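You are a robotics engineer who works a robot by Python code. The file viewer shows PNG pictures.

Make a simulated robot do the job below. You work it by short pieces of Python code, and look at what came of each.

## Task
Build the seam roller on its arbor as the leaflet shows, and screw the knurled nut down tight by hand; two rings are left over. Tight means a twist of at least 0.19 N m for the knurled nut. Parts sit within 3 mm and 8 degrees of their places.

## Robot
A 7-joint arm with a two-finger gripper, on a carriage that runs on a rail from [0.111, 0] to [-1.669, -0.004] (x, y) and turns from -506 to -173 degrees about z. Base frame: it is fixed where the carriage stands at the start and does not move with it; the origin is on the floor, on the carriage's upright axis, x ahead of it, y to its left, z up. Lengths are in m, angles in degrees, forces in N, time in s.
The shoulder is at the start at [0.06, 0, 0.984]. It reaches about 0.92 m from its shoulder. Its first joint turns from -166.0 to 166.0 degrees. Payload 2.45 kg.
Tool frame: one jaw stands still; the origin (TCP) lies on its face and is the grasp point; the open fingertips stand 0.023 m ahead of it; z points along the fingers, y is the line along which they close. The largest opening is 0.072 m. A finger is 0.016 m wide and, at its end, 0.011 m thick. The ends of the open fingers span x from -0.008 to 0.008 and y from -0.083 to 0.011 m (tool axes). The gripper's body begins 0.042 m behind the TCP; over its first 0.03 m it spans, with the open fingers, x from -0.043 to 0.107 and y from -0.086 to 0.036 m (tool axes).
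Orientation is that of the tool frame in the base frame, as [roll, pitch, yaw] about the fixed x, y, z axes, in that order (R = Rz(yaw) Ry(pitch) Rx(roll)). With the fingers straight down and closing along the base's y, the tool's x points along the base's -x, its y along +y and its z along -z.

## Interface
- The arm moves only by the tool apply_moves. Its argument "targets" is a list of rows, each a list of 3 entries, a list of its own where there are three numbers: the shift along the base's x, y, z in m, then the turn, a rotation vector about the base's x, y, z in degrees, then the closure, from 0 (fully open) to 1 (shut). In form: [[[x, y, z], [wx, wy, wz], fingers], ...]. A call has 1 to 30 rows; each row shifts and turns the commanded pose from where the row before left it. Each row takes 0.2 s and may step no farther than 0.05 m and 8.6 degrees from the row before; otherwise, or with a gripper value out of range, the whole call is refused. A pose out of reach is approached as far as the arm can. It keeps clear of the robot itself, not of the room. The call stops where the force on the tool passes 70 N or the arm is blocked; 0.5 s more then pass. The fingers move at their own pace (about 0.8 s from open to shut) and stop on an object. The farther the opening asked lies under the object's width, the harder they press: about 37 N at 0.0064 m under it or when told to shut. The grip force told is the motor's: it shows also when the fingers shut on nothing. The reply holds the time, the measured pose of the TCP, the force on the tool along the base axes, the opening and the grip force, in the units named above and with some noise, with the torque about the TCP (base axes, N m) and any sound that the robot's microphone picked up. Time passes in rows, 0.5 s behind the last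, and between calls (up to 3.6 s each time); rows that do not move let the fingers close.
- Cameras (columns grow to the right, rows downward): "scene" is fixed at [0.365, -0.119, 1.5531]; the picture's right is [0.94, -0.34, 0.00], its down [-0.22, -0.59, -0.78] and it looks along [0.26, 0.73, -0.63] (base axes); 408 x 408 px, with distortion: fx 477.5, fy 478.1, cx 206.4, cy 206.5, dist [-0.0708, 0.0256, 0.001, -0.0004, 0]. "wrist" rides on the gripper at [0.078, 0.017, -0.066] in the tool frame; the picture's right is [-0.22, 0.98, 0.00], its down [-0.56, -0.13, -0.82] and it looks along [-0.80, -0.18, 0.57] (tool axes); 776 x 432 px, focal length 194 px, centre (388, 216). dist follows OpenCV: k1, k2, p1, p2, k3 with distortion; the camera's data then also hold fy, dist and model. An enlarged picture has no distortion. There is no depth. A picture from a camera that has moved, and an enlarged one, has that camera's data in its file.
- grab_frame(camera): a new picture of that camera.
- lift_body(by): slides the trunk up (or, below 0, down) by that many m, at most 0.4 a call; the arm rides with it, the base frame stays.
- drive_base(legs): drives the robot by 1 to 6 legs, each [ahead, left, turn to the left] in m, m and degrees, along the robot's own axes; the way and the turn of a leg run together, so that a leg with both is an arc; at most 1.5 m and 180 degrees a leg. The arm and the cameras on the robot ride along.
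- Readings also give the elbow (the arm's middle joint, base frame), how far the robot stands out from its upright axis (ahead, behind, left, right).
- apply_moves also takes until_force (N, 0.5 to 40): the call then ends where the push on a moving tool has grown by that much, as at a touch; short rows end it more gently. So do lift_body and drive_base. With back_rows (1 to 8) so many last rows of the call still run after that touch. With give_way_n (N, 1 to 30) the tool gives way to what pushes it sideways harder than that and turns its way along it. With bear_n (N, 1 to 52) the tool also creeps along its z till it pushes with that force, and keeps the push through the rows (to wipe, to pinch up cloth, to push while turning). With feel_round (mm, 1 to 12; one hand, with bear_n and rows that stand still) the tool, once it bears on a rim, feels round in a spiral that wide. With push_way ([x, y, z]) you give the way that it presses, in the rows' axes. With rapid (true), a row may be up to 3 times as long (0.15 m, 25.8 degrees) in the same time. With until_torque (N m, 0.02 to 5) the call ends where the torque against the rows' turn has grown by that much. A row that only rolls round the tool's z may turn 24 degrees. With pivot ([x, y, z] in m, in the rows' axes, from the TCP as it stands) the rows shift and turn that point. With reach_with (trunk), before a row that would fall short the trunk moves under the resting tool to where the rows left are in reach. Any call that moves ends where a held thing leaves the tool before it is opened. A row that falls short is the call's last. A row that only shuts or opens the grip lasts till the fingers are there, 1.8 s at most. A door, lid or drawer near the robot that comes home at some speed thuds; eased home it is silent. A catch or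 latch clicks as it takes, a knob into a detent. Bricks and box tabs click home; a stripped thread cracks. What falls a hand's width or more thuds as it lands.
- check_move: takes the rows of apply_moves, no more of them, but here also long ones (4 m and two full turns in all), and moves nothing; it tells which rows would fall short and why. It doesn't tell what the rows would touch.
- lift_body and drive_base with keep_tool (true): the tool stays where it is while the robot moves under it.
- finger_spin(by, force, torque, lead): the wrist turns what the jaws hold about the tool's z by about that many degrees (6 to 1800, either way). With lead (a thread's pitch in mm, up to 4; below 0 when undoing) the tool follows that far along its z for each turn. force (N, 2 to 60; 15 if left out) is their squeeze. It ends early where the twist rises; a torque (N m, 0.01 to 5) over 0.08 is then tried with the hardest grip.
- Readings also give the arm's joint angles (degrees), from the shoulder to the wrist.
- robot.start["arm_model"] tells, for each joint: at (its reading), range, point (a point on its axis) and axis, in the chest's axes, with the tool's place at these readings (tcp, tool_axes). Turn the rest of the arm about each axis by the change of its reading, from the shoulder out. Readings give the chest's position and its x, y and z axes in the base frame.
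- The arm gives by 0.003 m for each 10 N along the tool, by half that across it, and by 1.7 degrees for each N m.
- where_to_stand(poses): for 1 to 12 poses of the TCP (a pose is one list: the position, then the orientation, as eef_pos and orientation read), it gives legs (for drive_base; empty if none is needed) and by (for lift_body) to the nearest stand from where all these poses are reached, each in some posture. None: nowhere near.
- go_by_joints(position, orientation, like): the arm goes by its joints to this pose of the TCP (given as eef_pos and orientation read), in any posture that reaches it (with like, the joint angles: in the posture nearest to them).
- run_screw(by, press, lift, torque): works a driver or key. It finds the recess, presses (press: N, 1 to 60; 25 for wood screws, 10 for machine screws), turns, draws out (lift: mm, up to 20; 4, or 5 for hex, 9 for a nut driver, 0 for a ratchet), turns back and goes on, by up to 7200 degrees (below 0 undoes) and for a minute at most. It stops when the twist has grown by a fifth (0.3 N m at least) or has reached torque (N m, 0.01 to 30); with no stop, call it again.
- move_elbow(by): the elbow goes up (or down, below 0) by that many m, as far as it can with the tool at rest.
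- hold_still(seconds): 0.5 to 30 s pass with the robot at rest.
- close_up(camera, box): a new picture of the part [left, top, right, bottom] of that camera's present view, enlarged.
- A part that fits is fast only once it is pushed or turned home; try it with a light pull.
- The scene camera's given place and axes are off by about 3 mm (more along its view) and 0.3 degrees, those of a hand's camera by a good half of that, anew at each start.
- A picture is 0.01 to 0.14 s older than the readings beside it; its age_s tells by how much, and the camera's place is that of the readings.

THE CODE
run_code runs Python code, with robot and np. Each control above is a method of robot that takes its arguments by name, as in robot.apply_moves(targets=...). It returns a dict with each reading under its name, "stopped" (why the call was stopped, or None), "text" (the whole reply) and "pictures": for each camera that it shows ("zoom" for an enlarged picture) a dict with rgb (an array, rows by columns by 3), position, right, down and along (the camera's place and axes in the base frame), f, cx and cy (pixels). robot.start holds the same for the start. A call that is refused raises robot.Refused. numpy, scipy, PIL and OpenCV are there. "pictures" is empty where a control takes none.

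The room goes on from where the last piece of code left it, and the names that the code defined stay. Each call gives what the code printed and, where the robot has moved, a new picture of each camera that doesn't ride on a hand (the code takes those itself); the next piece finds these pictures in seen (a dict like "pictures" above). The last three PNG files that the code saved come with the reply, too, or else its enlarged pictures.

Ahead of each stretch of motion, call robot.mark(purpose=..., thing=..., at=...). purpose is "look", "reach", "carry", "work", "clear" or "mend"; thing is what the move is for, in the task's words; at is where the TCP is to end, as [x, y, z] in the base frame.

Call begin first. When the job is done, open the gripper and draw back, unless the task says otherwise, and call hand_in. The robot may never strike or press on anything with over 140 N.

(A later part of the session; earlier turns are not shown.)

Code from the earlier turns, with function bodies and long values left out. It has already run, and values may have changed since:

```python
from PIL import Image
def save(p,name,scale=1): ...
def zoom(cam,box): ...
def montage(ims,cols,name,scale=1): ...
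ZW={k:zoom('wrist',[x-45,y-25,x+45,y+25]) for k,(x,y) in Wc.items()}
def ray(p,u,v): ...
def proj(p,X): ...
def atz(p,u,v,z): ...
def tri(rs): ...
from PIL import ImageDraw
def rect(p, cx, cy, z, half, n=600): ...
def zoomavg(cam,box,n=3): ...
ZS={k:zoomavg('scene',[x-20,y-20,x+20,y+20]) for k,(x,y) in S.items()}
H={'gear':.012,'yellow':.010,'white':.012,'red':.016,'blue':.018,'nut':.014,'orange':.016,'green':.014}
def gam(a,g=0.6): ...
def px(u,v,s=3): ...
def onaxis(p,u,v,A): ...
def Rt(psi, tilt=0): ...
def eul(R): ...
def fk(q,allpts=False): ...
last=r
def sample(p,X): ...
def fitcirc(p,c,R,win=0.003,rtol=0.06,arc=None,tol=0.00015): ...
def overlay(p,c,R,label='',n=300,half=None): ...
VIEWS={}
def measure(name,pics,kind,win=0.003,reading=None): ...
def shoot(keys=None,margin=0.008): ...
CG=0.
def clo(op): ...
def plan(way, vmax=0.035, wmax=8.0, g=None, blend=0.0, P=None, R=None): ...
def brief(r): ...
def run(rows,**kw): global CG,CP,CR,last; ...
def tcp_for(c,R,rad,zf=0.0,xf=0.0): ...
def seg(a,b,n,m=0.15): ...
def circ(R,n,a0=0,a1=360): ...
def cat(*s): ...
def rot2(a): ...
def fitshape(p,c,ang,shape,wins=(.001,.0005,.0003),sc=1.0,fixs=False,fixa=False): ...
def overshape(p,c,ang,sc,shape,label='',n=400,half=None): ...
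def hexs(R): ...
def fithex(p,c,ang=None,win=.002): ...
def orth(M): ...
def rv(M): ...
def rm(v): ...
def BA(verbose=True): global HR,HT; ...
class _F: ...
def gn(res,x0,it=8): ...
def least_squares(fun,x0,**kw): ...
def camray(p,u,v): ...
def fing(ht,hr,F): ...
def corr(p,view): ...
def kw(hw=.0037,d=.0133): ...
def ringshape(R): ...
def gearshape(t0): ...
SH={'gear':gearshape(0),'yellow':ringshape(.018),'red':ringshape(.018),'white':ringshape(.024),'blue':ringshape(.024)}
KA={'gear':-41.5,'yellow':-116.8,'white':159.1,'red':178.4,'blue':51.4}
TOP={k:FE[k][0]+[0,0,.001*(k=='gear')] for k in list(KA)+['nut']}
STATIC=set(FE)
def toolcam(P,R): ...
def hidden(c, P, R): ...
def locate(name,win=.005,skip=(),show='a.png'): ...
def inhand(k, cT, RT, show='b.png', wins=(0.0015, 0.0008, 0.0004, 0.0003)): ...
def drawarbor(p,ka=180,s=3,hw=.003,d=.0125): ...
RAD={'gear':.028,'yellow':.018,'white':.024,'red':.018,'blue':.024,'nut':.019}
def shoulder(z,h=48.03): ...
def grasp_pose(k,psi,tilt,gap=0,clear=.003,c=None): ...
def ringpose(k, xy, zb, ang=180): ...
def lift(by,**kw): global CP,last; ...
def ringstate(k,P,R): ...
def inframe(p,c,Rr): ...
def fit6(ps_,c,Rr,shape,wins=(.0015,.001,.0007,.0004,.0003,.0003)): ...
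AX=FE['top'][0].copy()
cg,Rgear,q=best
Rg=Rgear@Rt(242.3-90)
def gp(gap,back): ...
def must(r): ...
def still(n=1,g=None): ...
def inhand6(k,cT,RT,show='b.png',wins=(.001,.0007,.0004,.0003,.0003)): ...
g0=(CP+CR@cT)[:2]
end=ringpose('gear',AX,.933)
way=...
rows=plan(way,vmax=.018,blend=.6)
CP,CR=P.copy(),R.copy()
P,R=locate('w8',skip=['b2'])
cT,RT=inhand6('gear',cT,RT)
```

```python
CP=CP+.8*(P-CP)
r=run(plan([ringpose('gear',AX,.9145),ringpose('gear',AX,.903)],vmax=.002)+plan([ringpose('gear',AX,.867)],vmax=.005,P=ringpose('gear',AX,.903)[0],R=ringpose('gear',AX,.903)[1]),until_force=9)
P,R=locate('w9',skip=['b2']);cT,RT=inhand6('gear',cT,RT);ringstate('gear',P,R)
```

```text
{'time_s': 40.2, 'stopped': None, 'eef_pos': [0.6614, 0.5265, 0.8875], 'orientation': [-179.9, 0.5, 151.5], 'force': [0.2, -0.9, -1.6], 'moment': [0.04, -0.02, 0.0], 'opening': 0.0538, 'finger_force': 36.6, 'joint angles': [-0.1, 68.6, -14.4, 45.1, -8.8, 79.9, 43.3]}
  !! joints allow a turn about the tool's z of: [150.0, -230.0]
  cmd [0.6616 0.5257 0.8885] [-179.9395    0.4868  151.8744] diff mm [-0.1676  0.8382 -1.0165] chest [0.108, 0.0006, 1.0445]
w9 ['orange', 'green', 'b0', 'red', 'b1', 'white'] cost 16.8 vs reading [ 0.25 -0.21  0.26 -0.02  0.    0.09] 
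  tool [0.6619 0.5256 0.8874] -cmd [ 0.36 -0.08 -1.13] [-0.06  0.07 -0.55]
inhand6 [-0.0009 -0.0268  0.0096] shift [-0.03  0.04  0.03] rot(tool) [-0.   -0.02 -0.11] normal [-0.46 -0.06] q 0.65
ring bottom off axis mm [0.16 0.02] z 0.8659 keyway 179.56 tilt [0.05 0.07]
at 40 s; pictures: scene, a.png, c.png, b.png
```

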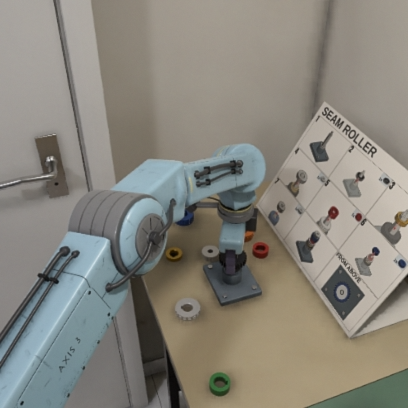

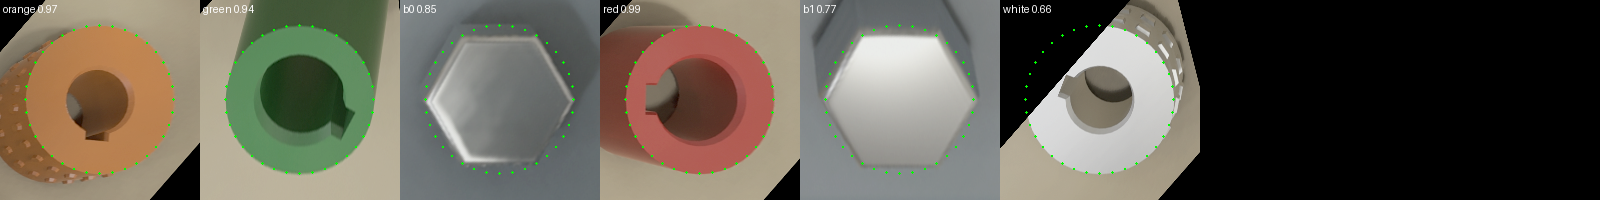

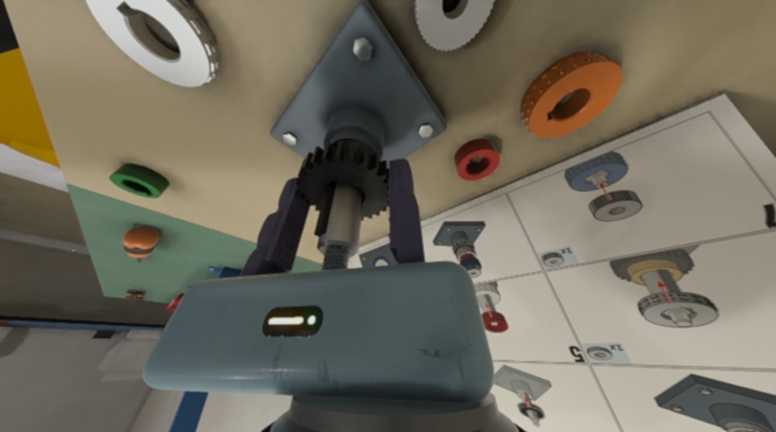

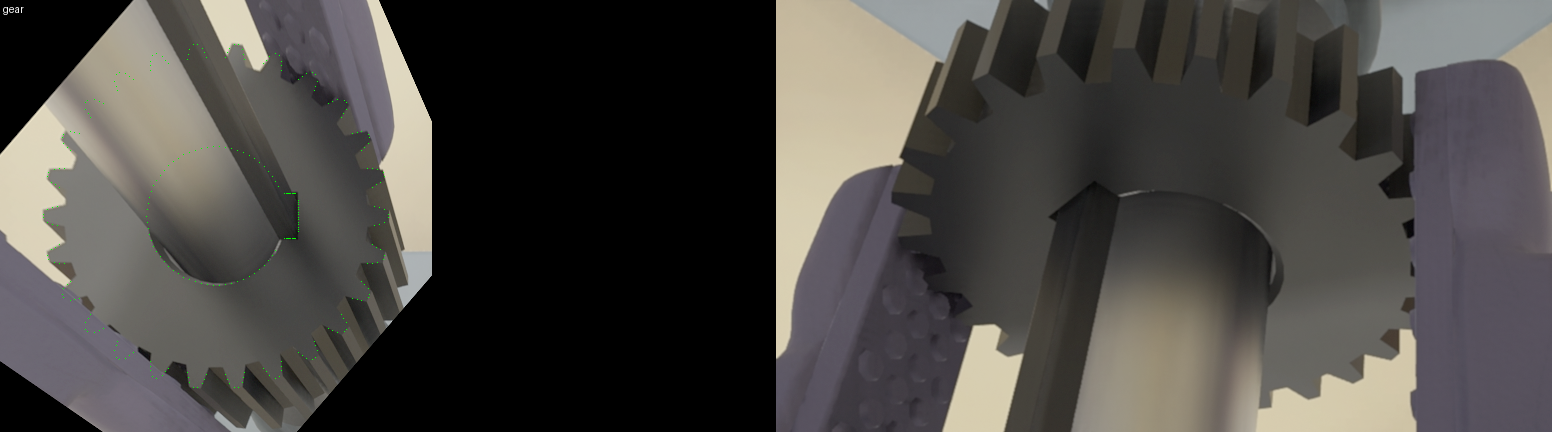

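```python
robot.mark(purpose='clear',thing='black gear ring',at=list(CP+CR[:,1]*.003+[0,0,.075]))
g=clo(.062)
must(run(still(1,g)+[[list(CR[:,1]*.003),[0,0,0],g]]))
def stack(name='a.png'):
    z=zoomavg('scene',[205,232,261,288]);p=corr(z,'scene');im=Image.fromarray(gam(p['rgb'],.7)).resize((816,816),Image.BICUBIC);d=ImageDraw.Draw(im)
    zz=AX[2]-.080
    for k in('gear','yellow','white','red','blue','nut'):
        zz+=H[k]
        if k in STATIC: break
        Q=circ(RAD[k],24,170,330)[0]
        for u,v in proj(p,np.c_[Q+AX[:2],zz+0*Q[:,0]])*2: d.ellipse([u-1.2,v-1.2,u+.2,v+.2],fill=(0,255,0))
    im.save(name);return p
stack();save(zoomavg('wrist',[260,80,440,230]),'b.png')
```

```text
{'time_s': 41.6, 'stopped': None, 'eef_pos': [0.6623, 0.5284, 0.8868], 'orientation': [-179.9, 0.6, 151.5], 'force': [0.4, 1.0, 0.3], 'moment': [-0.03, -0.02, 0.03], 'opening': 0.0622, 'finger_force': 0.1, 'joint angles': [-0.1, 69.2, -14.5, 43.7, -9.1, 80.8, 43.2]}
  !! joints allow a turn about the tool's z of: [150.0, -230.0]
  cmd [0.663  0.5283 0.8885] [-179.9395    0.4868  151.8744] diff mm [-0.6818  0.0924 -1.7133] chest [0.1079, 0.0005, 1.0445]
at 42 s; pictures: scene, a.png, b.png
```

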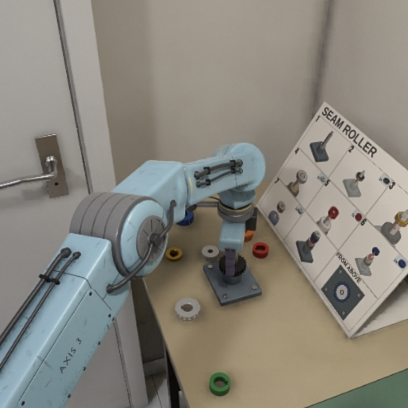

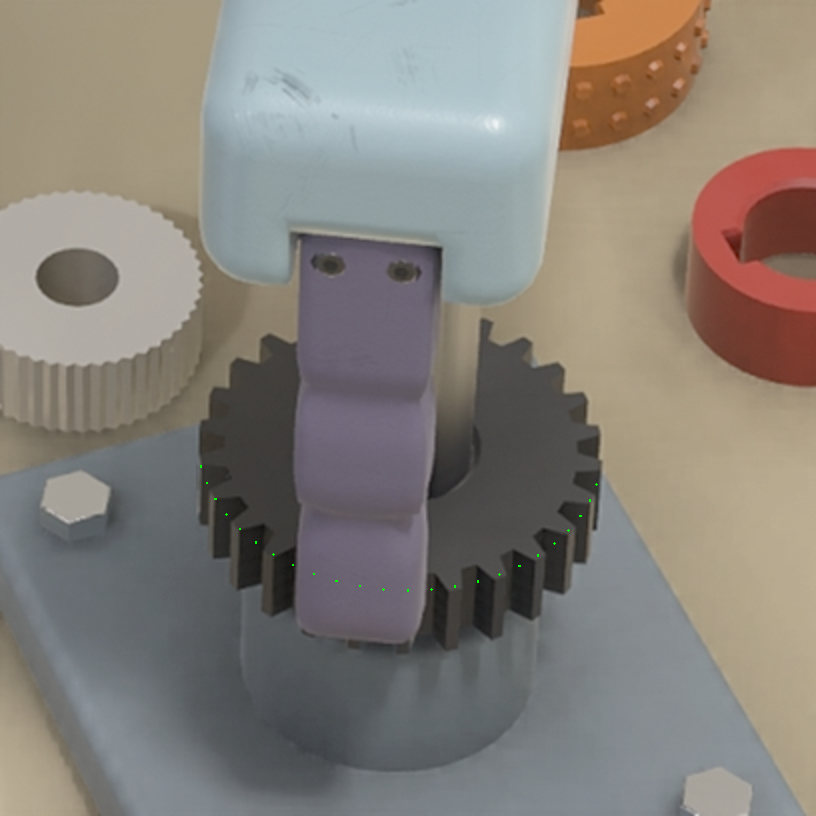

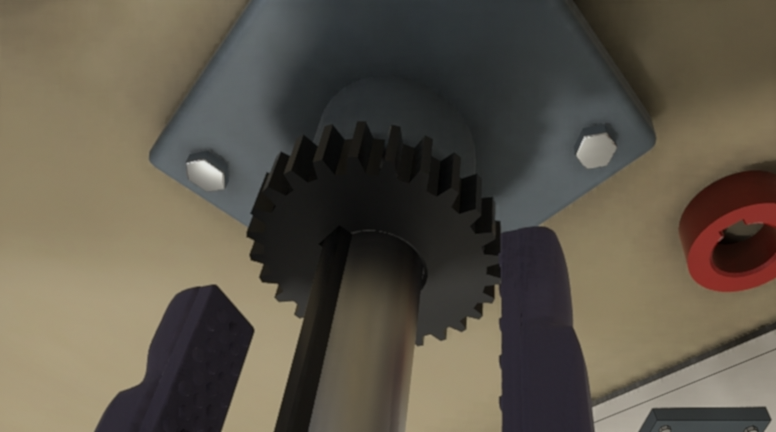

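```python
def axis_z(p,c):
    o=p['position'];d=c-o;t=((AX[:2]-o[:2])@d[:2])/(d[:2]@d[:2]);X=o+t*d;return X[2],np.linalg.norm((X-AX)[:2])*1e3,t
for nm,p in(('scene',corr(ZS['base'],'scene')),('w0',corr(ZW['top'],'w0'))):
    c,Rr,q=fitcirc(p,AX-[0,0,.080],.017,win=.004);print(nm,'collar',axis_z(p,c),Rr,q)
    c,Rr,q=fitcirc(p,AX-[0,0,.013],.0085,win=.001,rtol=.03);print(nm,'shoulder',axis_z(p,c),Rr,q)
p=stack()
c,a,s,q,e=max([fitshape(p,np.r_[AX[:2],z],180,SH['gear'],fixs=True) for z in(.859,.860,.861,.862)],key=lambda r:r[3]);print('gear top',axis_z(p,c),a,q)
c,Rr,q=fit6([p],np.r_[AX[:2],axis_z(p,c)[0]],rm([0,0,a]),SH['gear'],(.0005,.0003,.0003));print(c,eul(Rr),q)
```

```text
scene collar (np.float64(0.8466050537704966), np.float64(0.06940063122933965), np.float64(1.0007093650738876)) 0.01701214554387136 0.7
scene shoulder (np.float64(0.9144547462344487), np.float64(0.06966493965056811), np.float64(0.9994508551970264)) 0.00867781231795345 0.6166666666666667
w0 collar (np.float64(0.8466668564144233), np.float64(0.039316020774310845), np.float64(1.0012494847635582)) 0.01697993529971126 0.6833333333333333
w0 shoulder (np.float64(0.9142104993431266), np.float64(0.042077280897085914), np.float64(0.9996268199727506)) 0.008427035226167653 0.6833333333333333
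gear top (np.float64(0.8585805597906043), np.float64(0.12579411922410766), np.float64(1.00060569208802)) 179.9299544682289 0.5860927152317881
[0.6503 0.5025 0.8575] [   0.0371   -0.1449 -179.9953] 0.5529801324503312
at 42 s; pictures: a.png
```

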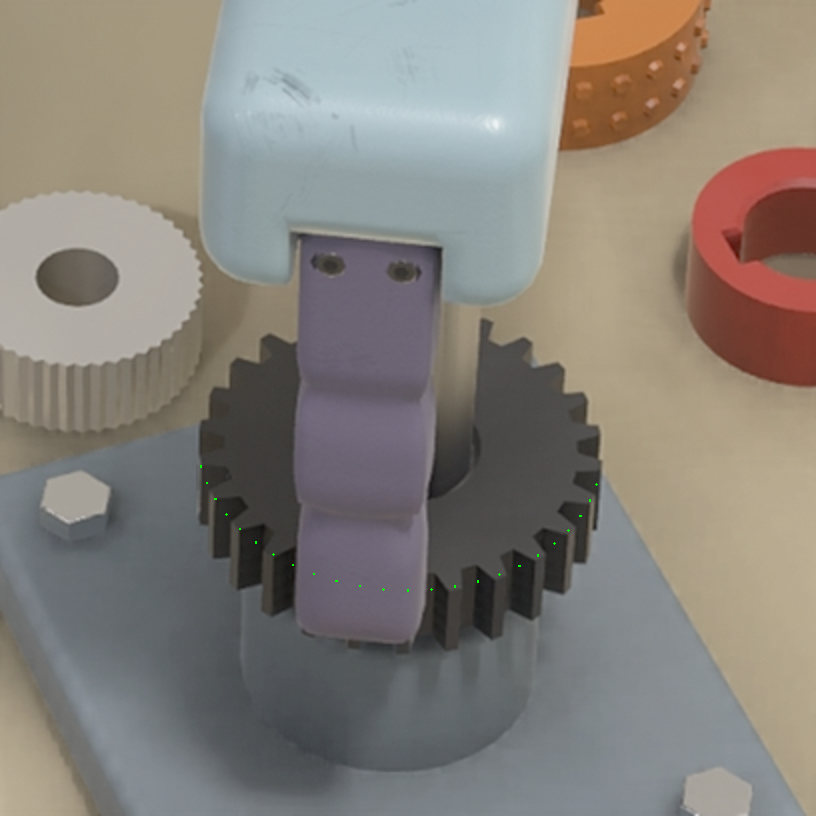

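```python
ZTAB=0.8006
def vgrasp(k,psi,gap,tipz): R=Rt(psi);return tcp_for([*TOP[k][:2],tipz+.023],R,RAD[k]+gap),R
pre=vgrasp('yellow',35,.004,.817)
way=[(CP+[0,0,.080],CR),(tcp_for([.60,.565,.962],Rt(5),.025),Rt(5)),vgrasp('yellow',30,.004,.87),pre]
rows=plan(way,vmax=.025,blend=.5)
for i,r_ in enumerate(rows):
    if i>=6: r_[2]=clo(.048)
print(len(rows),robot.check_move(targets=rows)['text'])
robot.mark(purpose='reach',thing='yellow ring',at=list(vgrasp('yellow',35,.001,ZTAB+.001)[0]))
must(run(rows+still(1,clo(.048))))
P,R=locate('w10');print('ring in tool',R.T@(TOP['yellow']-P))
def keyang(k,v):
    p=corr(VIEWS[v]['pics'][k],v);c,a,s,q,e=fitshape(p,TOP[k],KA[k],SH[k],wins=(.0006,.0003,.0003));print(k,(c-TOP[k])*1e3,round(a,2),round(s,4),round(q,2));return a
keyang('yellow','w10')
```

```text
16 every row is in reach
{'time_s': 45.2, 'stopped': None, 'eef_pos': [0.5468, 0.634, 0.8375], 'orientation': [-179.8, -0.2, -145.5], 'force': [-0.5, 0.2, 1.3], 'moment': [0.0, 0.02, -0.04], 'opening': 0.0482, 'finger_force': 0.0, 'joint angles': [-9.0, 74.0, -3.2, 40.5, -18.8, 77.7, -1.6]}
  !! joints allow a turn about the tool's z of: [190.0, -180.0]
  cmd [0.5463 0.6332 0.84  ] [-180.    0. -145.] diff mm [ 0.4967  0.8402 -2.5   ] chest [0.1079, 0.0005, 1.0445]
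w10 ['top', 'b0', 'blue', 'yellow', 'b1'] cost 4.9 vs reading [-0.39 -0.11  1.22 -0.07 -0.02 -0.02] 
  tool [0.5462 0.634  0.8388] -cmd [-0.12  0.88 -1.17] [-0.32  0.01 -0.65]
ring in tool [ 0.     -0.0227  0.0283]
yellow [-0.101  0.06   0.   ] -117.08 0.9986 0.91
at 45 s; pictures: scene, a.png, c.png
```

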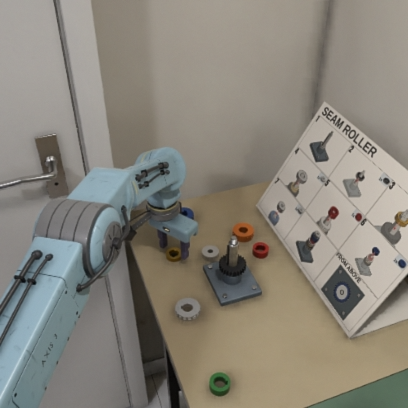

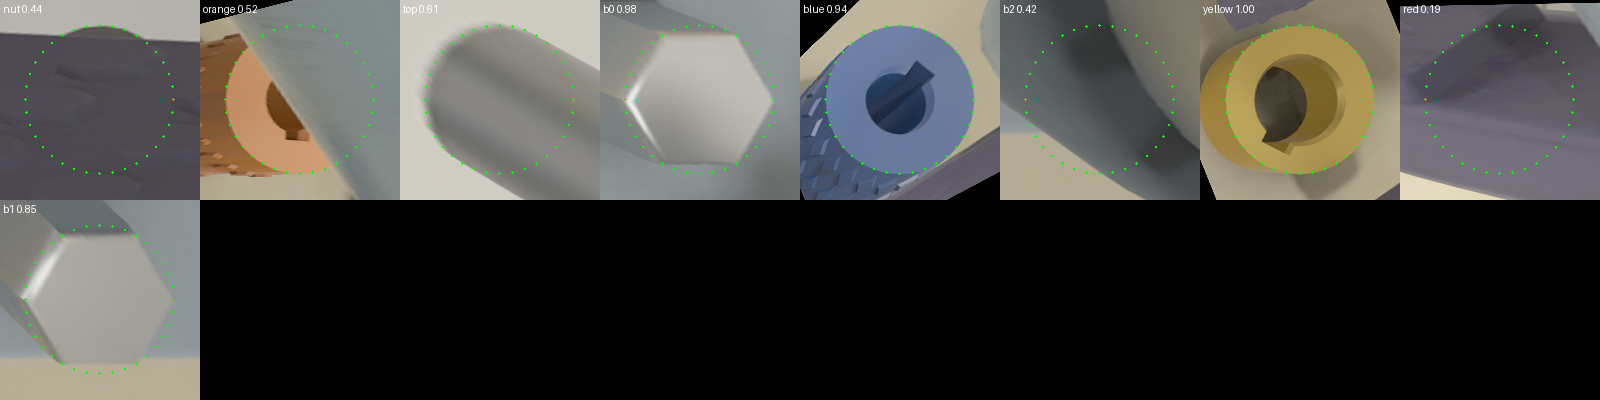

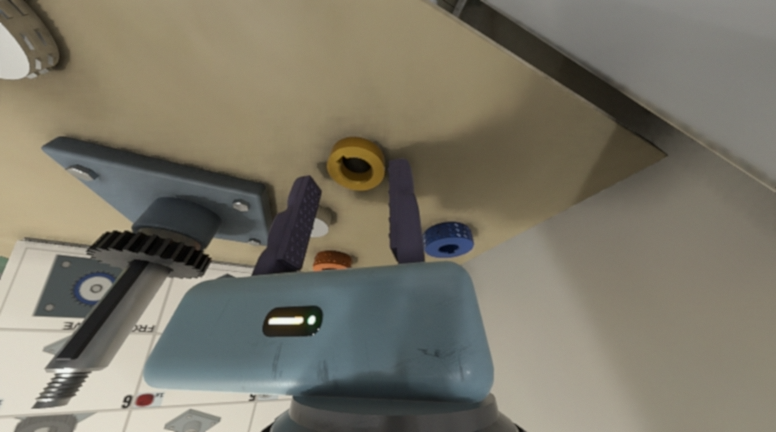

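```python
VIEWS['w10']['ob'].pop('top')
CP=CP+np.array([.5,.5,1])*(P-CP)
must(run(plan([vgrasp('yellow',35,.0025,.810),vgrasp('yellow',35,.0008,ZTAB+.001)],vmax=.005),until_force=5))
P,R=locate('w11',skip=['top'],show=None);ct=R.T@(TOP['yellow']-P);print('ring in tool',ct)
assert ct[2]<.015 and abs(ct[0])<.003
must(run(still(1,1.0)));STATIC.discard('yellow')
cT,RT=inhand('yellow',ct*[1,0,1]+[0,-.0175,0],R.T@rm([0,0,KA['yellow']]))
robot.mark(purpose='carry',thing='yellow ring',at=list(ringpose('yellow',AX,.865)[0]))
must(run(plan([(CP+[0,0,.015],CR)],vmax=.006)))
cT,RT=inhand6('yellow',cT,RT,show='a.png')
```

```text
{'time_s': 46.6, 'stopped': None, 'eef_pos': [0.5481, 0.6297, 0.824], 'orientation': [-179.8, -0.2, -145.5], 'force': [0.0, 0.4, 0.6], 'moment': [-0.03, 0.01, -0.03], 'opening': 0.0482, 'finger_force': 0.1, 'joint angles': [-8.6, 75.0, -3.0, 41.1, -18.2, 75.8, -1.1]}
  !! joints allow a turn about the tool's z of: [190.0, -180.0]
  cmd [0.5481 0.6305 0.8246] [ 180.    0. -145.] diff mm [-0.0387 -0.8385 -0.6   ] chest [0.1079, 0.0006, 1.0445]
w11 ['nut', 'b0', 'blue', 'yellow', 'b1'] cost 18.8 vs reading [-0.04 -0.19  0.42  0.09 -0.05  0.03] 
  tool [0.5485 0.6304 0.8243] -cmd [ 0.33 -0.12 -0.34] [-0.3  -0.04 -0.71]
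ring in tool [-0.0001 -0.0184  0.0138]
{'time_s': 47.4, 'stopped': None, 'eef_pos': [0.5489, 0.631, 0.8243], 'orientation': [-179.7, -0.2, -145.2], 'force': [0.3, 0.8, 1.8], 'moment': [-0.06, 0.04, 0.05], 'opening': 0.0338, 'finger_force': 37.1, 'joint angles': [-8.6, 74.9, -2.9, 41.0, -18.4, 76.0, -1.6]}
  !! mean force: [-0.17, -0.08, 0.91]
  !! joints allow a turn about the tool's z of: [190.0, -180.0]
  cmd [0.5481 0.6305 0.8246] [ 180.    0. -145.] diff mm [ 0.7613  0.4615 -0.3   ] chest [0.1079, 0.0005, 1.0446]
inhand yellow shift mm [ 0.22 -0.74 -0.63] ang -0.58 q 0.84 -> [ 0.0005 -0.017   0.0144]
{'time_s': 48.7, 'stopped': None, 'eef_pos': [0.5475, 0.6307, 0.8382], 'orientation': [-179.8, -0.1, -145.2], 'force': [-0.1, 0.1, -0.6], 'moment': [0.04, 0.07, 0.01], 'opening': 0.0338, 'finger_force': 37.2, 'joint angles': [-8.7, 73.5, -3.1, 41.7, -18.6, 76.8, -2.0]}
  !! joints allow a turn about the tool's z of: [190.0, -180.0]
  cmd [0.5481 0.6305 0.8396] [-180.    0. -145.] diff mm [-0.6387  0.1615 -1.4   ] chest [0.1079, 0.0006, 1.0445]
inhand6 [ 0.0003 -0.017   0.0147] shift [-0.21 -0.08  0.3 ] rot(tool) [ 0.03 -0.12  0.04] normal [ 0.25 -0.24] q 0.85
at 49 s; pictures: scene, c.png, b.png, a.png
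```

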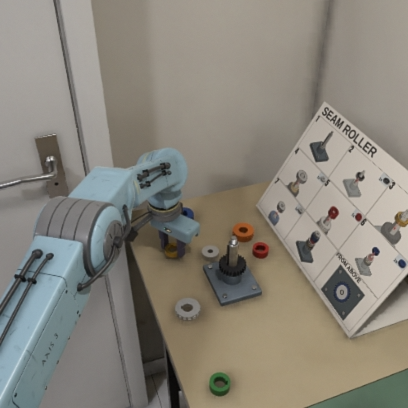

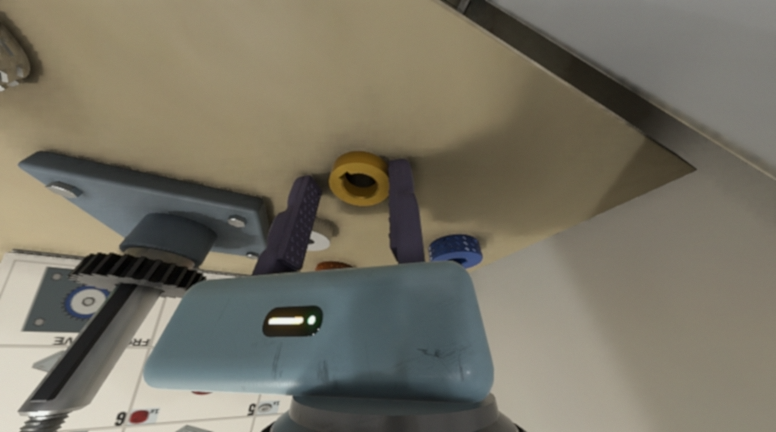

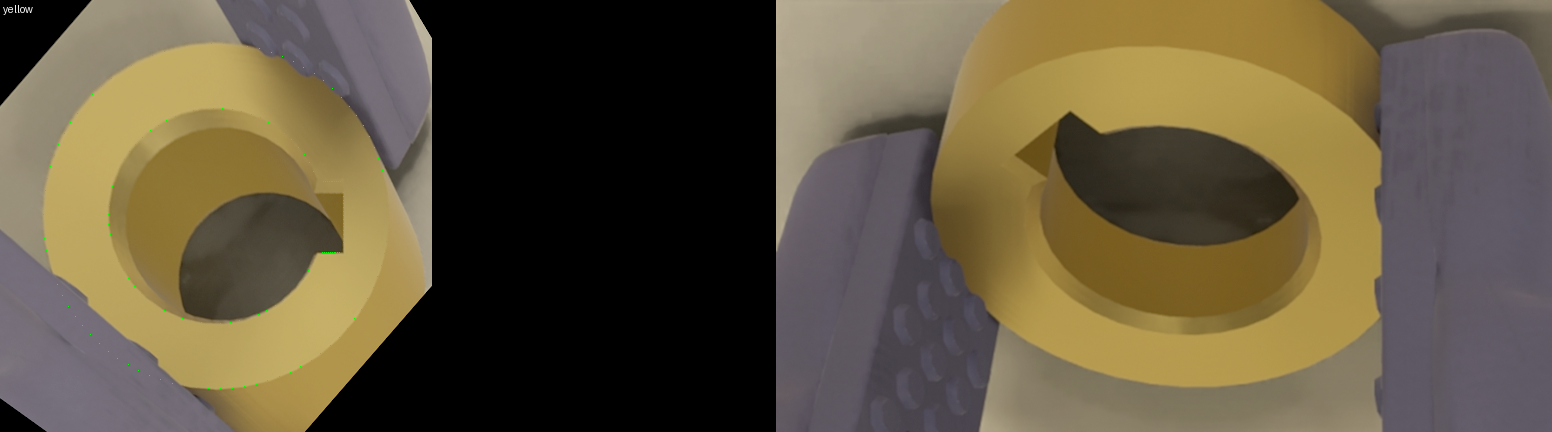

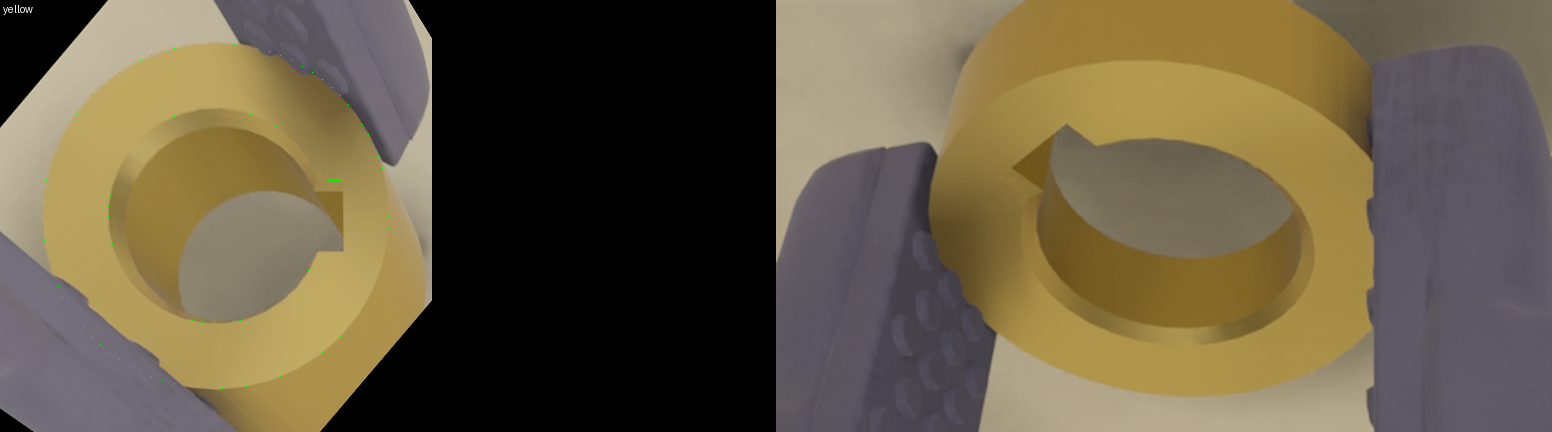

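```python
a1=inhand('yellow',cT,RT,show=None)
r=robot.hold_still(seconds=1.0);last=r;brief(r)
a2=inhand('yellow',cT,RT,show=None)
print((a2[0]-a1[0])*1e3)
```

```text
inhand yellow shift mm [ 0.04 -0.05  0.1 ] ang -0.02 q 0.86 -> [ 0.0003 -0.017   0.0146]
{'time_s': 49.7, 'stopped': None, 'eef_pos': [0.5475, 0.6307, 0.8381], 'orientation': [-179.8, -0.1, -145.2], 'force': [-1.2, -0.1, -0.8], 'moment': [0.01, 0.01, -0.02], 'opening': 0.0338, 'finger_force': 37.0, 'joint angles': [-8.7, 73.5, -3.0, 41.6, -18.6, 76.9, -2.0]}
  !! mean force: [0.05, -0.04, -0.36]
  cmd [0.5481 0.6305 0.8396] [-180.    0. -145.] diff mm [-0.6387  0.1615 -1.5   ] chest [0.108, 0.0006, 1.0445]
inhand yellow shift mm [ 0.04 -0.05  0.11] ang -0.03 q 0.87 -> [ 0.0003 -0.017   0.0146]
[ 0.0084  0.0036 -0.0115]
at 50 s; pictures: scene, 403_zoom.png, 404_zoom.png, 405_zoom.png
```

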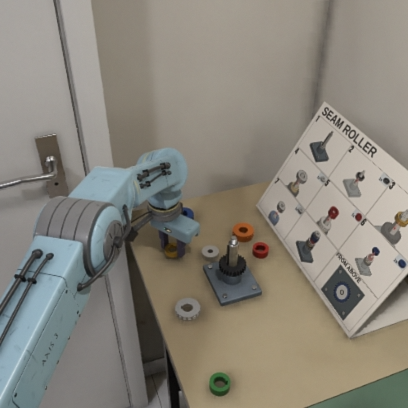

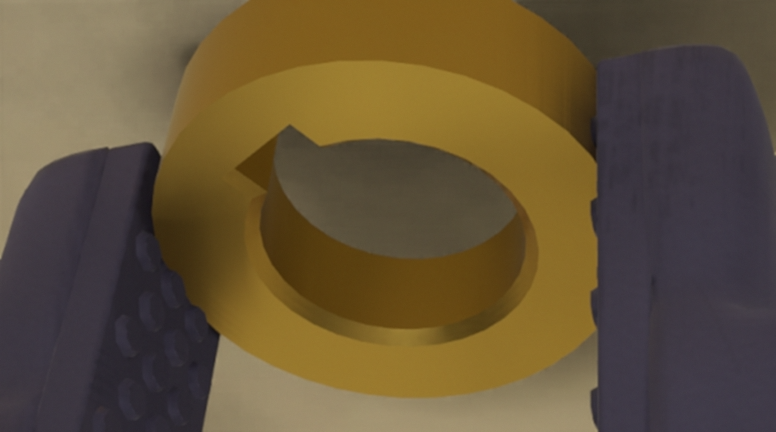

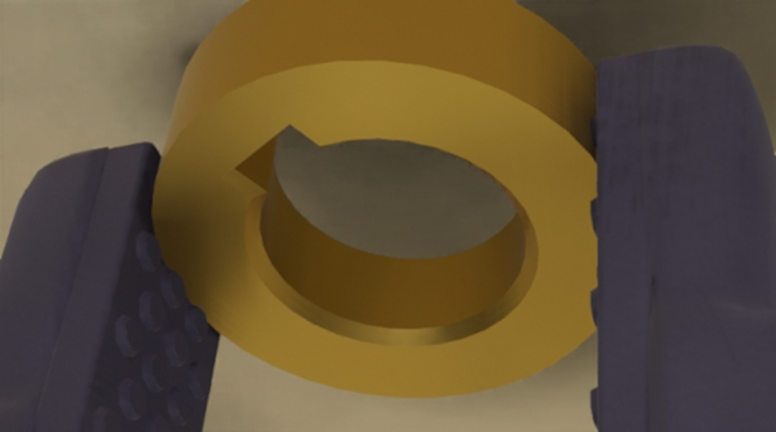

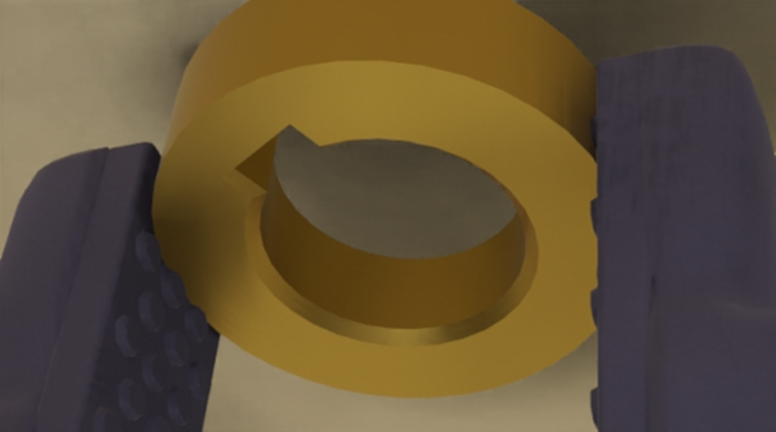

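```python
k='yellow';g0=(CP+CR@cT)[:2]
way=[ringpose(k,g0+.1*(AX[:2]-g0),.90,-135),ringpose(k,g0+.5*(AX[:2]-g0),.944,-160),ringpose(k,AX,.944,-177),ringpose(k,AX,.932)]
rows=plan(way,vmax=.018,blend=.6);cm=robot.check_move(targets=rows)['text'];print(len(rows),cm);assert cm.startswith('every')
must(run(rows+still(1)))
cT,RT=inhand6(k,cT,RT)
P,R=locate('w12',skip=['top','b2']);b=ringstate(k,P,R)
assert np.linalg.norm((b-AX)[:2])<.005
CP=CP+.6*(P-CP)
must(run(plan([ringpose(k,AX,.928),ringpose(k,AX,.916)],vmax=.006),until_force=5))
P,R=locate('w13',skip=['b2']);cT,RT=inhand6(k,cT,RT);b=ringstate(k,P,R)
```

```text
16 every row is in reach
{'time_s': 53.2, 'stopped': None, 'eef_pos': [0.6572, 0.5168, 0.957], 'orientation': [-179.7, 0.1, 151.6], 'force': [-0.9, -0.4, 0.1], 'moment': [-0.03, -0.02, 0.0], 'opening': 0.0338, 'finger_force': 37.0, 'joint angles': [0.4, 62.3, -13.6, 46.6, -12.7, 86.2, 40.8]}
  !! joints allow a turn about the tool's z of: [190.0, -230.0]
  cmd [0.6581 0.5165 0.9566] [-179.7641   -0.2504  151.9098] diff mm [-0.8725  0.3042  0.3907] chest [0.1067, -0.0006, 1.0457]
inhand6 [ 0.0002 -0.0171  0.0147] shift [-0.09 -0.05  0.07] rot(tool) [ 0.01 -0.14  0.24] normal [ 0.4  -0.22] q 0.82
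w12 ['orange', 'green', 'b0', 'red', 'b1'] cost 28.4 vs reading [ 0.5  -0.69 -0.46  0.07 -0.05  0.32] 
  tool [0.6578 0.5159 0.9567] -cmd [-0.31 -0.64  0.05] [-0.22 -0.2  -0.1 ]
ring bottom off axis mm [-0.18 -0.83] z 0.9320 keyway 179.66 tilt [-0.32  0.3 ]
{'time_s': 54.6, 'stopped': None, 'eef_pos': [0.6583, 0.5165, 0.9408], 'orientation': [-179.6, 0.0, 151.9], 'force': [0.0, 0.7, -1.0], 'moment': [0.06, 0.01, 0.01], 'opening': 0.0338, 'finger_force': 37.3, 'joint angles': [0.4, 63.2, -13.3, 47.4, -11.8, 84.0, 41.1]}
  !! joints allow a turn about the tool's z of: [160.0, -230.0]
  cmd [0.658  0.5166 0.9407] [-179.7763   -0.3957  152.1477] diff mm [ 0.3127 -0.1015  0.1186] chest [0.1069, -0.0005, 1.0457]
w13 ['orange', 'green', 'top', 'b0', 'red', 'b1'] cost 18.1 vs reading [ 0.16 -0.01  0.24  0.04 -0.06  0.03] 
  tool [0.658  0.5161 0.941 ] -cmd [-0.   -0.45  0.33] [-0.27 -0.18 -0.31]
inhand6 [ 0.0003 -0.017   0.0147] shift [ 0.12  0.06 -0.09] rot(tool) [ 0.02  0.16 -1.85] normal [ 0.23 -0.22] q 0.84
ring bottom off axis mm [-0.11 -0.4 ] z 0.9165 keyway 181.55 tilt [-0.03  0.2 ]
at 55 s; pictures: scene, a.png, c.png, b.png
```

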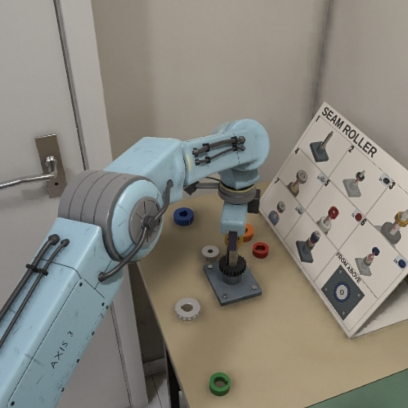

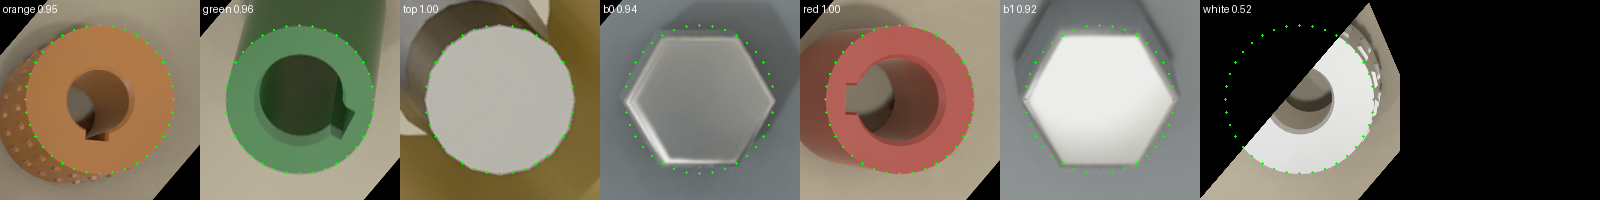

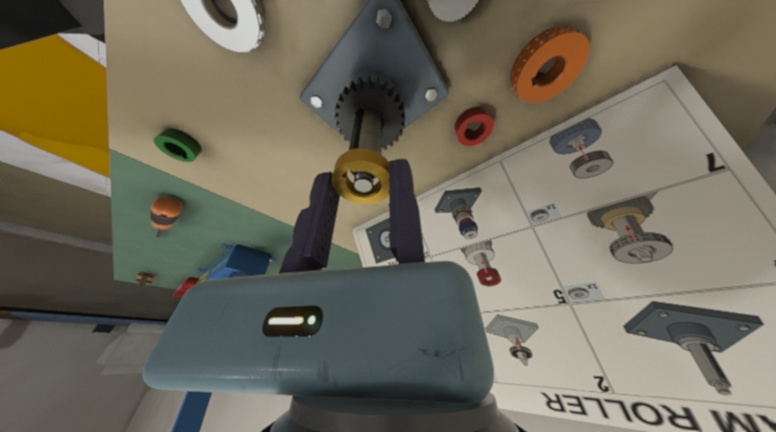

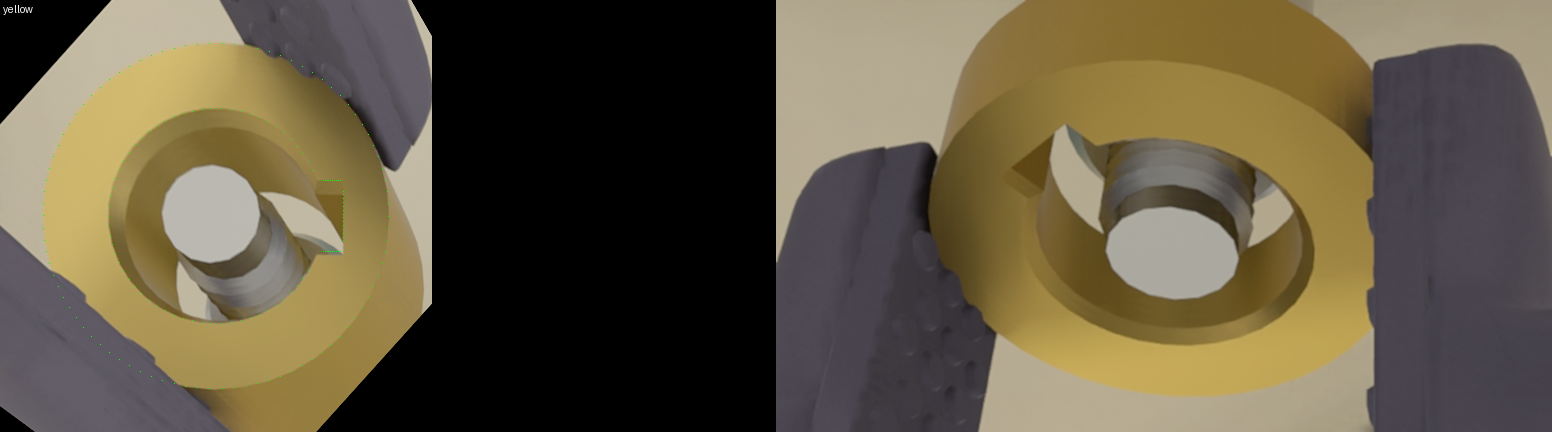

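```python
def kw(hw=.00385,d=.0133): return cat(seg([d,-hw],[d,hw],14),seg([.0108,-hw],[d,-hw],10),seg([.0108,hw],[d,hw],10))
SH.update(yellow=ringshape(.018),red=ringshape(.018),white=ringshape(.024),blue=ringshape(.024))
cT,RT=inhand6(k,cT,RT);ringstate(k,P,R)
CP=CP+.8*(P-CP)
def slide(k,zb,f=9):
    m=ringpose(k,AX,max(.903,zb+.002))
    return run(plan([ringpose(k,AX,.9145),m],vmax=.0025)+plan([ringpose(k,AX,zb)],vmax=.005,P=m[0],R=m[1]),until_force=f)
must(slide(k,.8642))
P,R=locate('w14',skip=['b2'],show=None);inhand6(k,cT,RT);ringstate(k,P,R)
def release(k):
    robot.mark(purpose='clear',thing=k+' ring',at=list(CP+CR[:,1]*.003+[0,0,.07]))
    g=clo(2*RAD[k]+.008);must(run(still(1,g)+[[list(CR[:,1]*.0035),[0,0,0],g]]))
def seated(k,z):
    p=stack();c,Rr,q=fitcirc(p,np.r_[AX[:2],z],RAD[k],win=.006,rtol=.02);print(k,'top z',axis_z(p,c),Rr,q,'want',z)
release(k);seated(k,.8686)
```

```text
inhand6 [ 0.0002 -0.0171  0.0147] shift [-0.08 -0.03  0.03] rot(tool) [ 0.06 -0.16  0.78] normal [ 0.39 -0.16] q 0.87
ring bottom off axis mm [-0.04 -0.49] z 0.9164 keyway 180.76 tilt [-0.15  0.33]
{'time_s': 58.6, 'stopped': None, 'eef_pos': [0.6584, 0.5164, 0.8887], 'orientation': [-179.6, -0.4, 150.7], 'force': [-0.7, -0.3, -0.4], 'moment': [0.01, 0.01, -0.02], 'opening': 0.0338, 'finger_force': 37.0, 'joint angles': [0.6, 66.8, -12.7, 48.9, -9.0, 77.9, 44.1]}
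  !! joints allow a turn about the tool's z of: [160.0, -230.0]
  cmd [0.6583 0.5164 0.8888] [-179.843    -0.3922  151.0786] diff mm [ 0.1193  0.0206 -0.1423] chest [0.1069, -0.0005, 1.0457]
w14 ['orange', 'green', 'b0', 'red', 'b1', 'white'] cost 17.4 vs reading [-0.04 -0.45  0.64  0.08 -0.04  0.04] 
  tool [0.6584 0.5164 0.8893] -cmd [ 0.07 -0.    0.43] [-0.15  0.22 -0.47]
inhand6 [ 0.0002 -0.0171  0.0147] shift [-0.02 -0.04  0.  ] rot(tool) [ 0.2  -0.02  0.26] normal [0.42 0.04] q 0.66
ring bottom off axis mm [-0.14  0.  ] z 0.8647 keyway 179.53 tilt [0.22 0.15]
{'time_s': 59.6, 'stopped': None, 'eef_pos': [0.6586, 0.5195, 0.8887], 'orientation': [-179.6, -0.4, 150.7], 'force': [0.7, 0.8, -0.6], 'moment': [-0.03, -0.03, 0.01], 'opening': 0.044, 'finger_force': 0.1, 'joint angles': [0.6, 67.4, -12.8, 47.5, -9.2, 78.8, 44.0]}
  !! joints allow a turn about the tool's z of: [150.0, -230.0]
  cmd [0.66   0.5194 0.8888] [-179.843    -0.3922  151.0786] diff mm [-1.3733  0.0571 -0.1327] chest [0.1069, -0.0005, 1.0457]
yellow top z (np.float64(0.8687579955470088), np.float64(0.06552954591192389), np.float64(0.9997686394150118)) 0.018042975310438986 0.6388888888888888 want 0.8686
at 60 s; pictures: scene, c.png, b.png, a.png
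```

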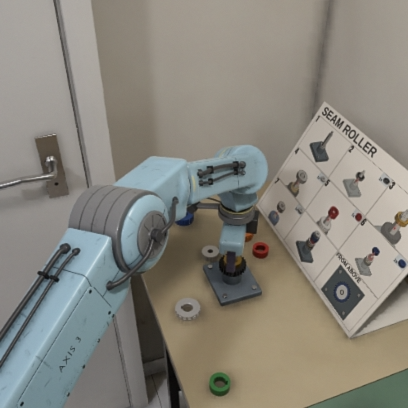

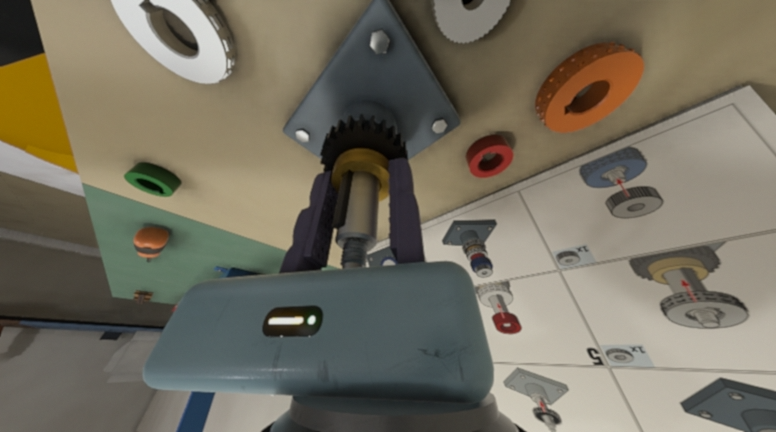

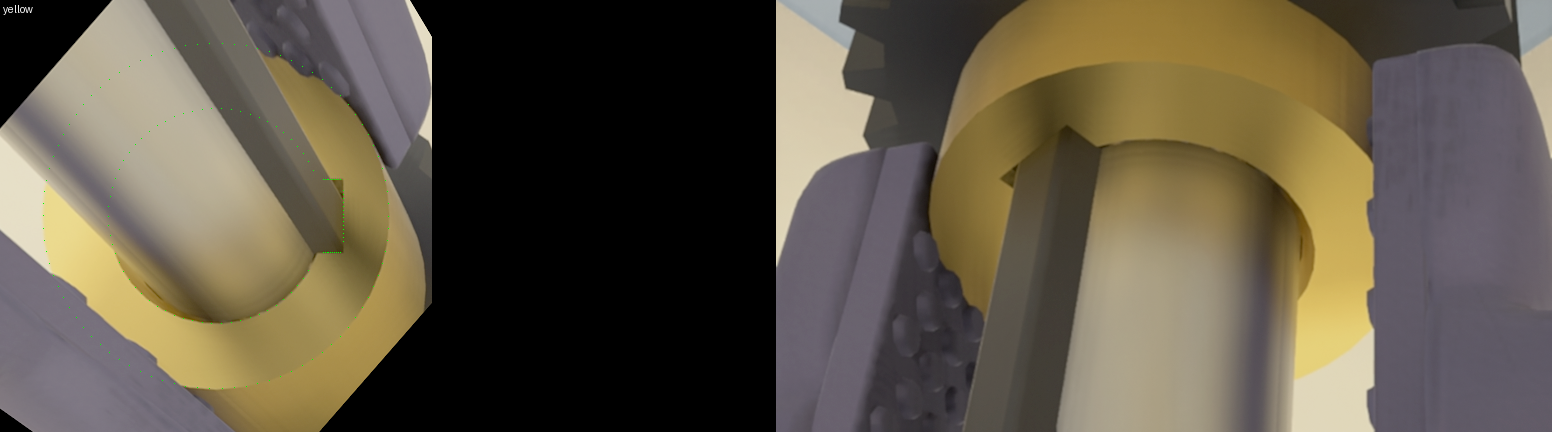

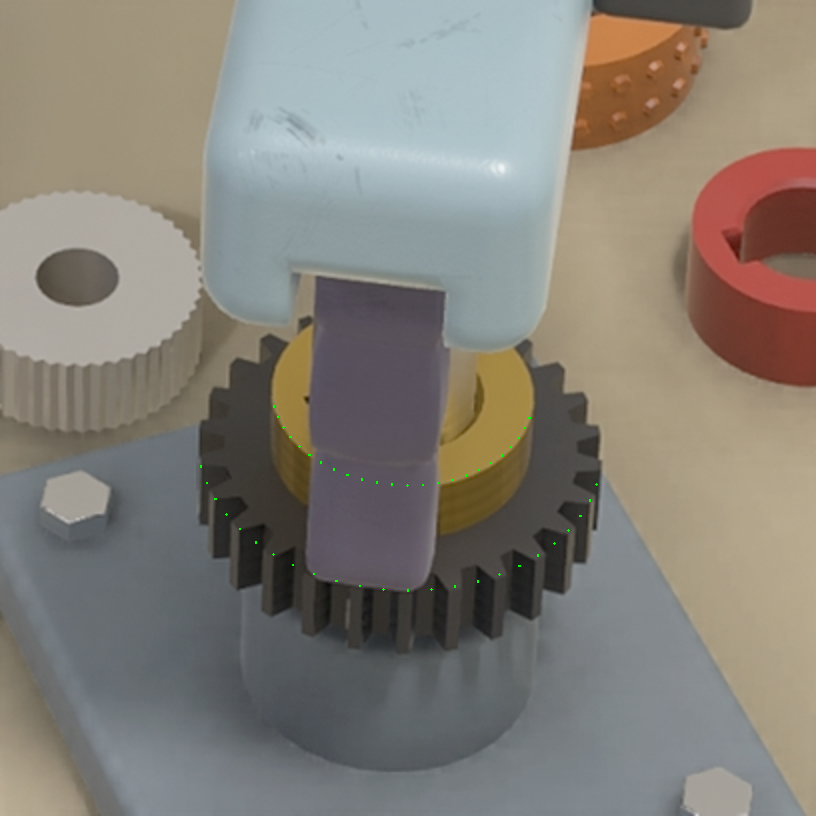

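```python
k='white';psi=-40
way=[(CP+[0,0,.078],CR),(tcp_for([.58,.475,.962],Rt(-35),.025),Rt(-35)),vgrasp(k,psi,.005,.87),vgrasp(k,psi,.005,.819)]
rows=plan(way,vmax=.025,blend=.5)
for i,r_ in enumerate(rows):
    if i>=3: r_[2]=clo(.062)
cm=robot.check_move(targets=rows)['text'];print(len(rows),cm);assert cm.startswith('every')
robot.mark(purpose='reach',thing='white ring',at=list(vgrasp(k,psi,.001,ZTAB+.001)[0]))
must(run(rows+still(1,clo(.062))))
P,R=locate('w15',skip=['top']);print('ring in tool',R.T@(TOP[k]-P));keyang(k,'w15')
assert np.linalg.norm(P-CP)<.004
CP=CP+np.array([.6,.6,1])*(P-CP)
must(run(plan([vgrasp(k,psi,.003,.812),vgrasp(k,psi,.0014,ZTAB+.0012)],vmax=.005),until_force=5))
P,R=locate('w16',skip=['top'],show=None);ct=R.T@(TOP[k]-P);print('ring in tool',ct)
assert ct[2]<.0135 and abs(ct[0])<.003
must(run(still(1,1.0)));STATIC.discard(k)
cT,RT=inhand(k,ct*[1,0,1]+[0,-.0235,0],R.T@rm([0,0,KA[k]]))
robot.mark(purpose='carry',thing='white ring',at=list(ringpose(k,AX,.8686)[0]))
must(run(plan([(CP+[0,0,.015],CR)],vmax=.006)))
cT,RT=inhand6(k,cT,RT)
```

```text
13 every row is in reach
{'time_s': 62.5, 'stopped': None, 'eef_pos': [0.5593, 0.4817, 0.8416], 'orientation': [-180.0, 0.1, 139.9], 'force': [0.6, 0.6, 0.2], 'moment': [0.0, 0.01, 0.0], 'opening': 0.0619, 'finger_force': 0.0, 'joint angles': [-7.2, 56.7, -14.3, 82.8, 4.4, 49.7, 61.4]}
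  !! joints allow a turn about the tool's z of: [190.0, -270.0]
  cmd [0.5585 0.4822 0.842 ] [180.   0. 140.] diff mm [ 0.8063 -0.4812 -0.4   ] chest [0.1068, -0.0006, 1.0457]
w15 ['nut', 'b0', 'red', 'b1', 'white'] cost 7.8 vs reading [ 0.15  0.54  1.07  0.11 -0.05  0.06] 
  tool [0.5592 0.4819 0.8426] -cmd [ 0.67 -0.31  0.56] [-0.08  0.01 -0.24]
ring in tool [ 0.0006 -0.0292  0.0301]
white [-0.0319  0.0127  0.    ] 158.93 1.0003 0.98
{'time_s': 64.2, 'stopped': None, 'eef_pos': [0.5556, 0.48, 0.8232], 'orientation': [-180.0, 0.1, 139.9], 'force': [0.1, 0.2, -0.9], 'moment': [0.01, -0.06, 0.01], 'opening': 0.0619, 'finger_force': 0.1, 'joint angles': [-7.1, 58.1, -13.8, 83.6, 5.6, 47.1, 61.7]}
  !! joints allow a turn about the tool's z of: [170.0, -280.0]
  cmd [0.5562 0.4794 0.8248] [180.   0. 140.] diff mm [-0.5796  0.5766 -1.6   ] chest [0.1069, -0.0005, 1.0457]
w16 ['nut', 'b0', 'b2', 'red', 'b1', 'white'] cost 7.7 vs reading [ 0.16 -0.78  0.55 -0.04  0.05  0.03] 
  tool [0.5556 0.4794 0.8242] -cmd [-0.6  -0.02 -0.58] [-0.04  0.01 -0.19]
ring in tool [-0.0005 -0.025   0.0117]
{'time_s': 65.3, 'stopped': None, 'eef_pos': [0.5554, 0.48, 0.8233], 'orientation': [179.9, 0.1, 139.9], 'force': [-0.1, 0.1, 0.7], 'moment': [0.03, -0.02, 0.02], 'opening': 0.0493, 'finger_force': 36.6, 'joint angles': [-7.1, 58.1, -13.8, 83.7, 5.7, 47.0, 61.7]}
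  !! mean force: [-0.02, -0.11, 0.31]
  !! joints allow a turn about the tool's z of: [170.0, -280.0]
  cmd [0.5562 0.4794 0.8248] [180.   0. 140.] diff mm [-0.7796  0.5766 -1.5   ] chest [0.1068, -0.0006, 1.0457]
inhand white shift mm [0.16 1.06 0.04] ang -0.56 q 0.94 -> [-0.0007 -0.0245  0.0117]
{'time_s': 66.7, 'stopped': None, 'eef_pos': [0.5552, 0.4805, 0.8387], 'orientation': [179.9, 0.1, 139.9], 'force': [0.3, 0.0, -1.1], 'moment': [-0.01, -0.02, 0.04], 'opening': 0.0493, 'finger_force': 36.1, 'joint angles': [-7.4, 56.6, -14.2, 83.9, 5.0, 48.6, 61.4]}
  !! joints allow a turn about the tool's z of: [190.0, -280.0]
  cmd [0.5562 0.4794 0.8398] [180.   0. 140.] diff mm [-0.9796  1.0766 -1.1   ] chest [0.1069, -0.0005, 1.0457]
inhand6 [-0.0006 -0.0244  0.0115] shift [ 0.12  0.12 -0.15] rot(tool) [0.04 0.18 0.12] normal [-0.2  0. ] q 0.94
at 67 s; pictures: scene, a.png, c.png, b.png
```

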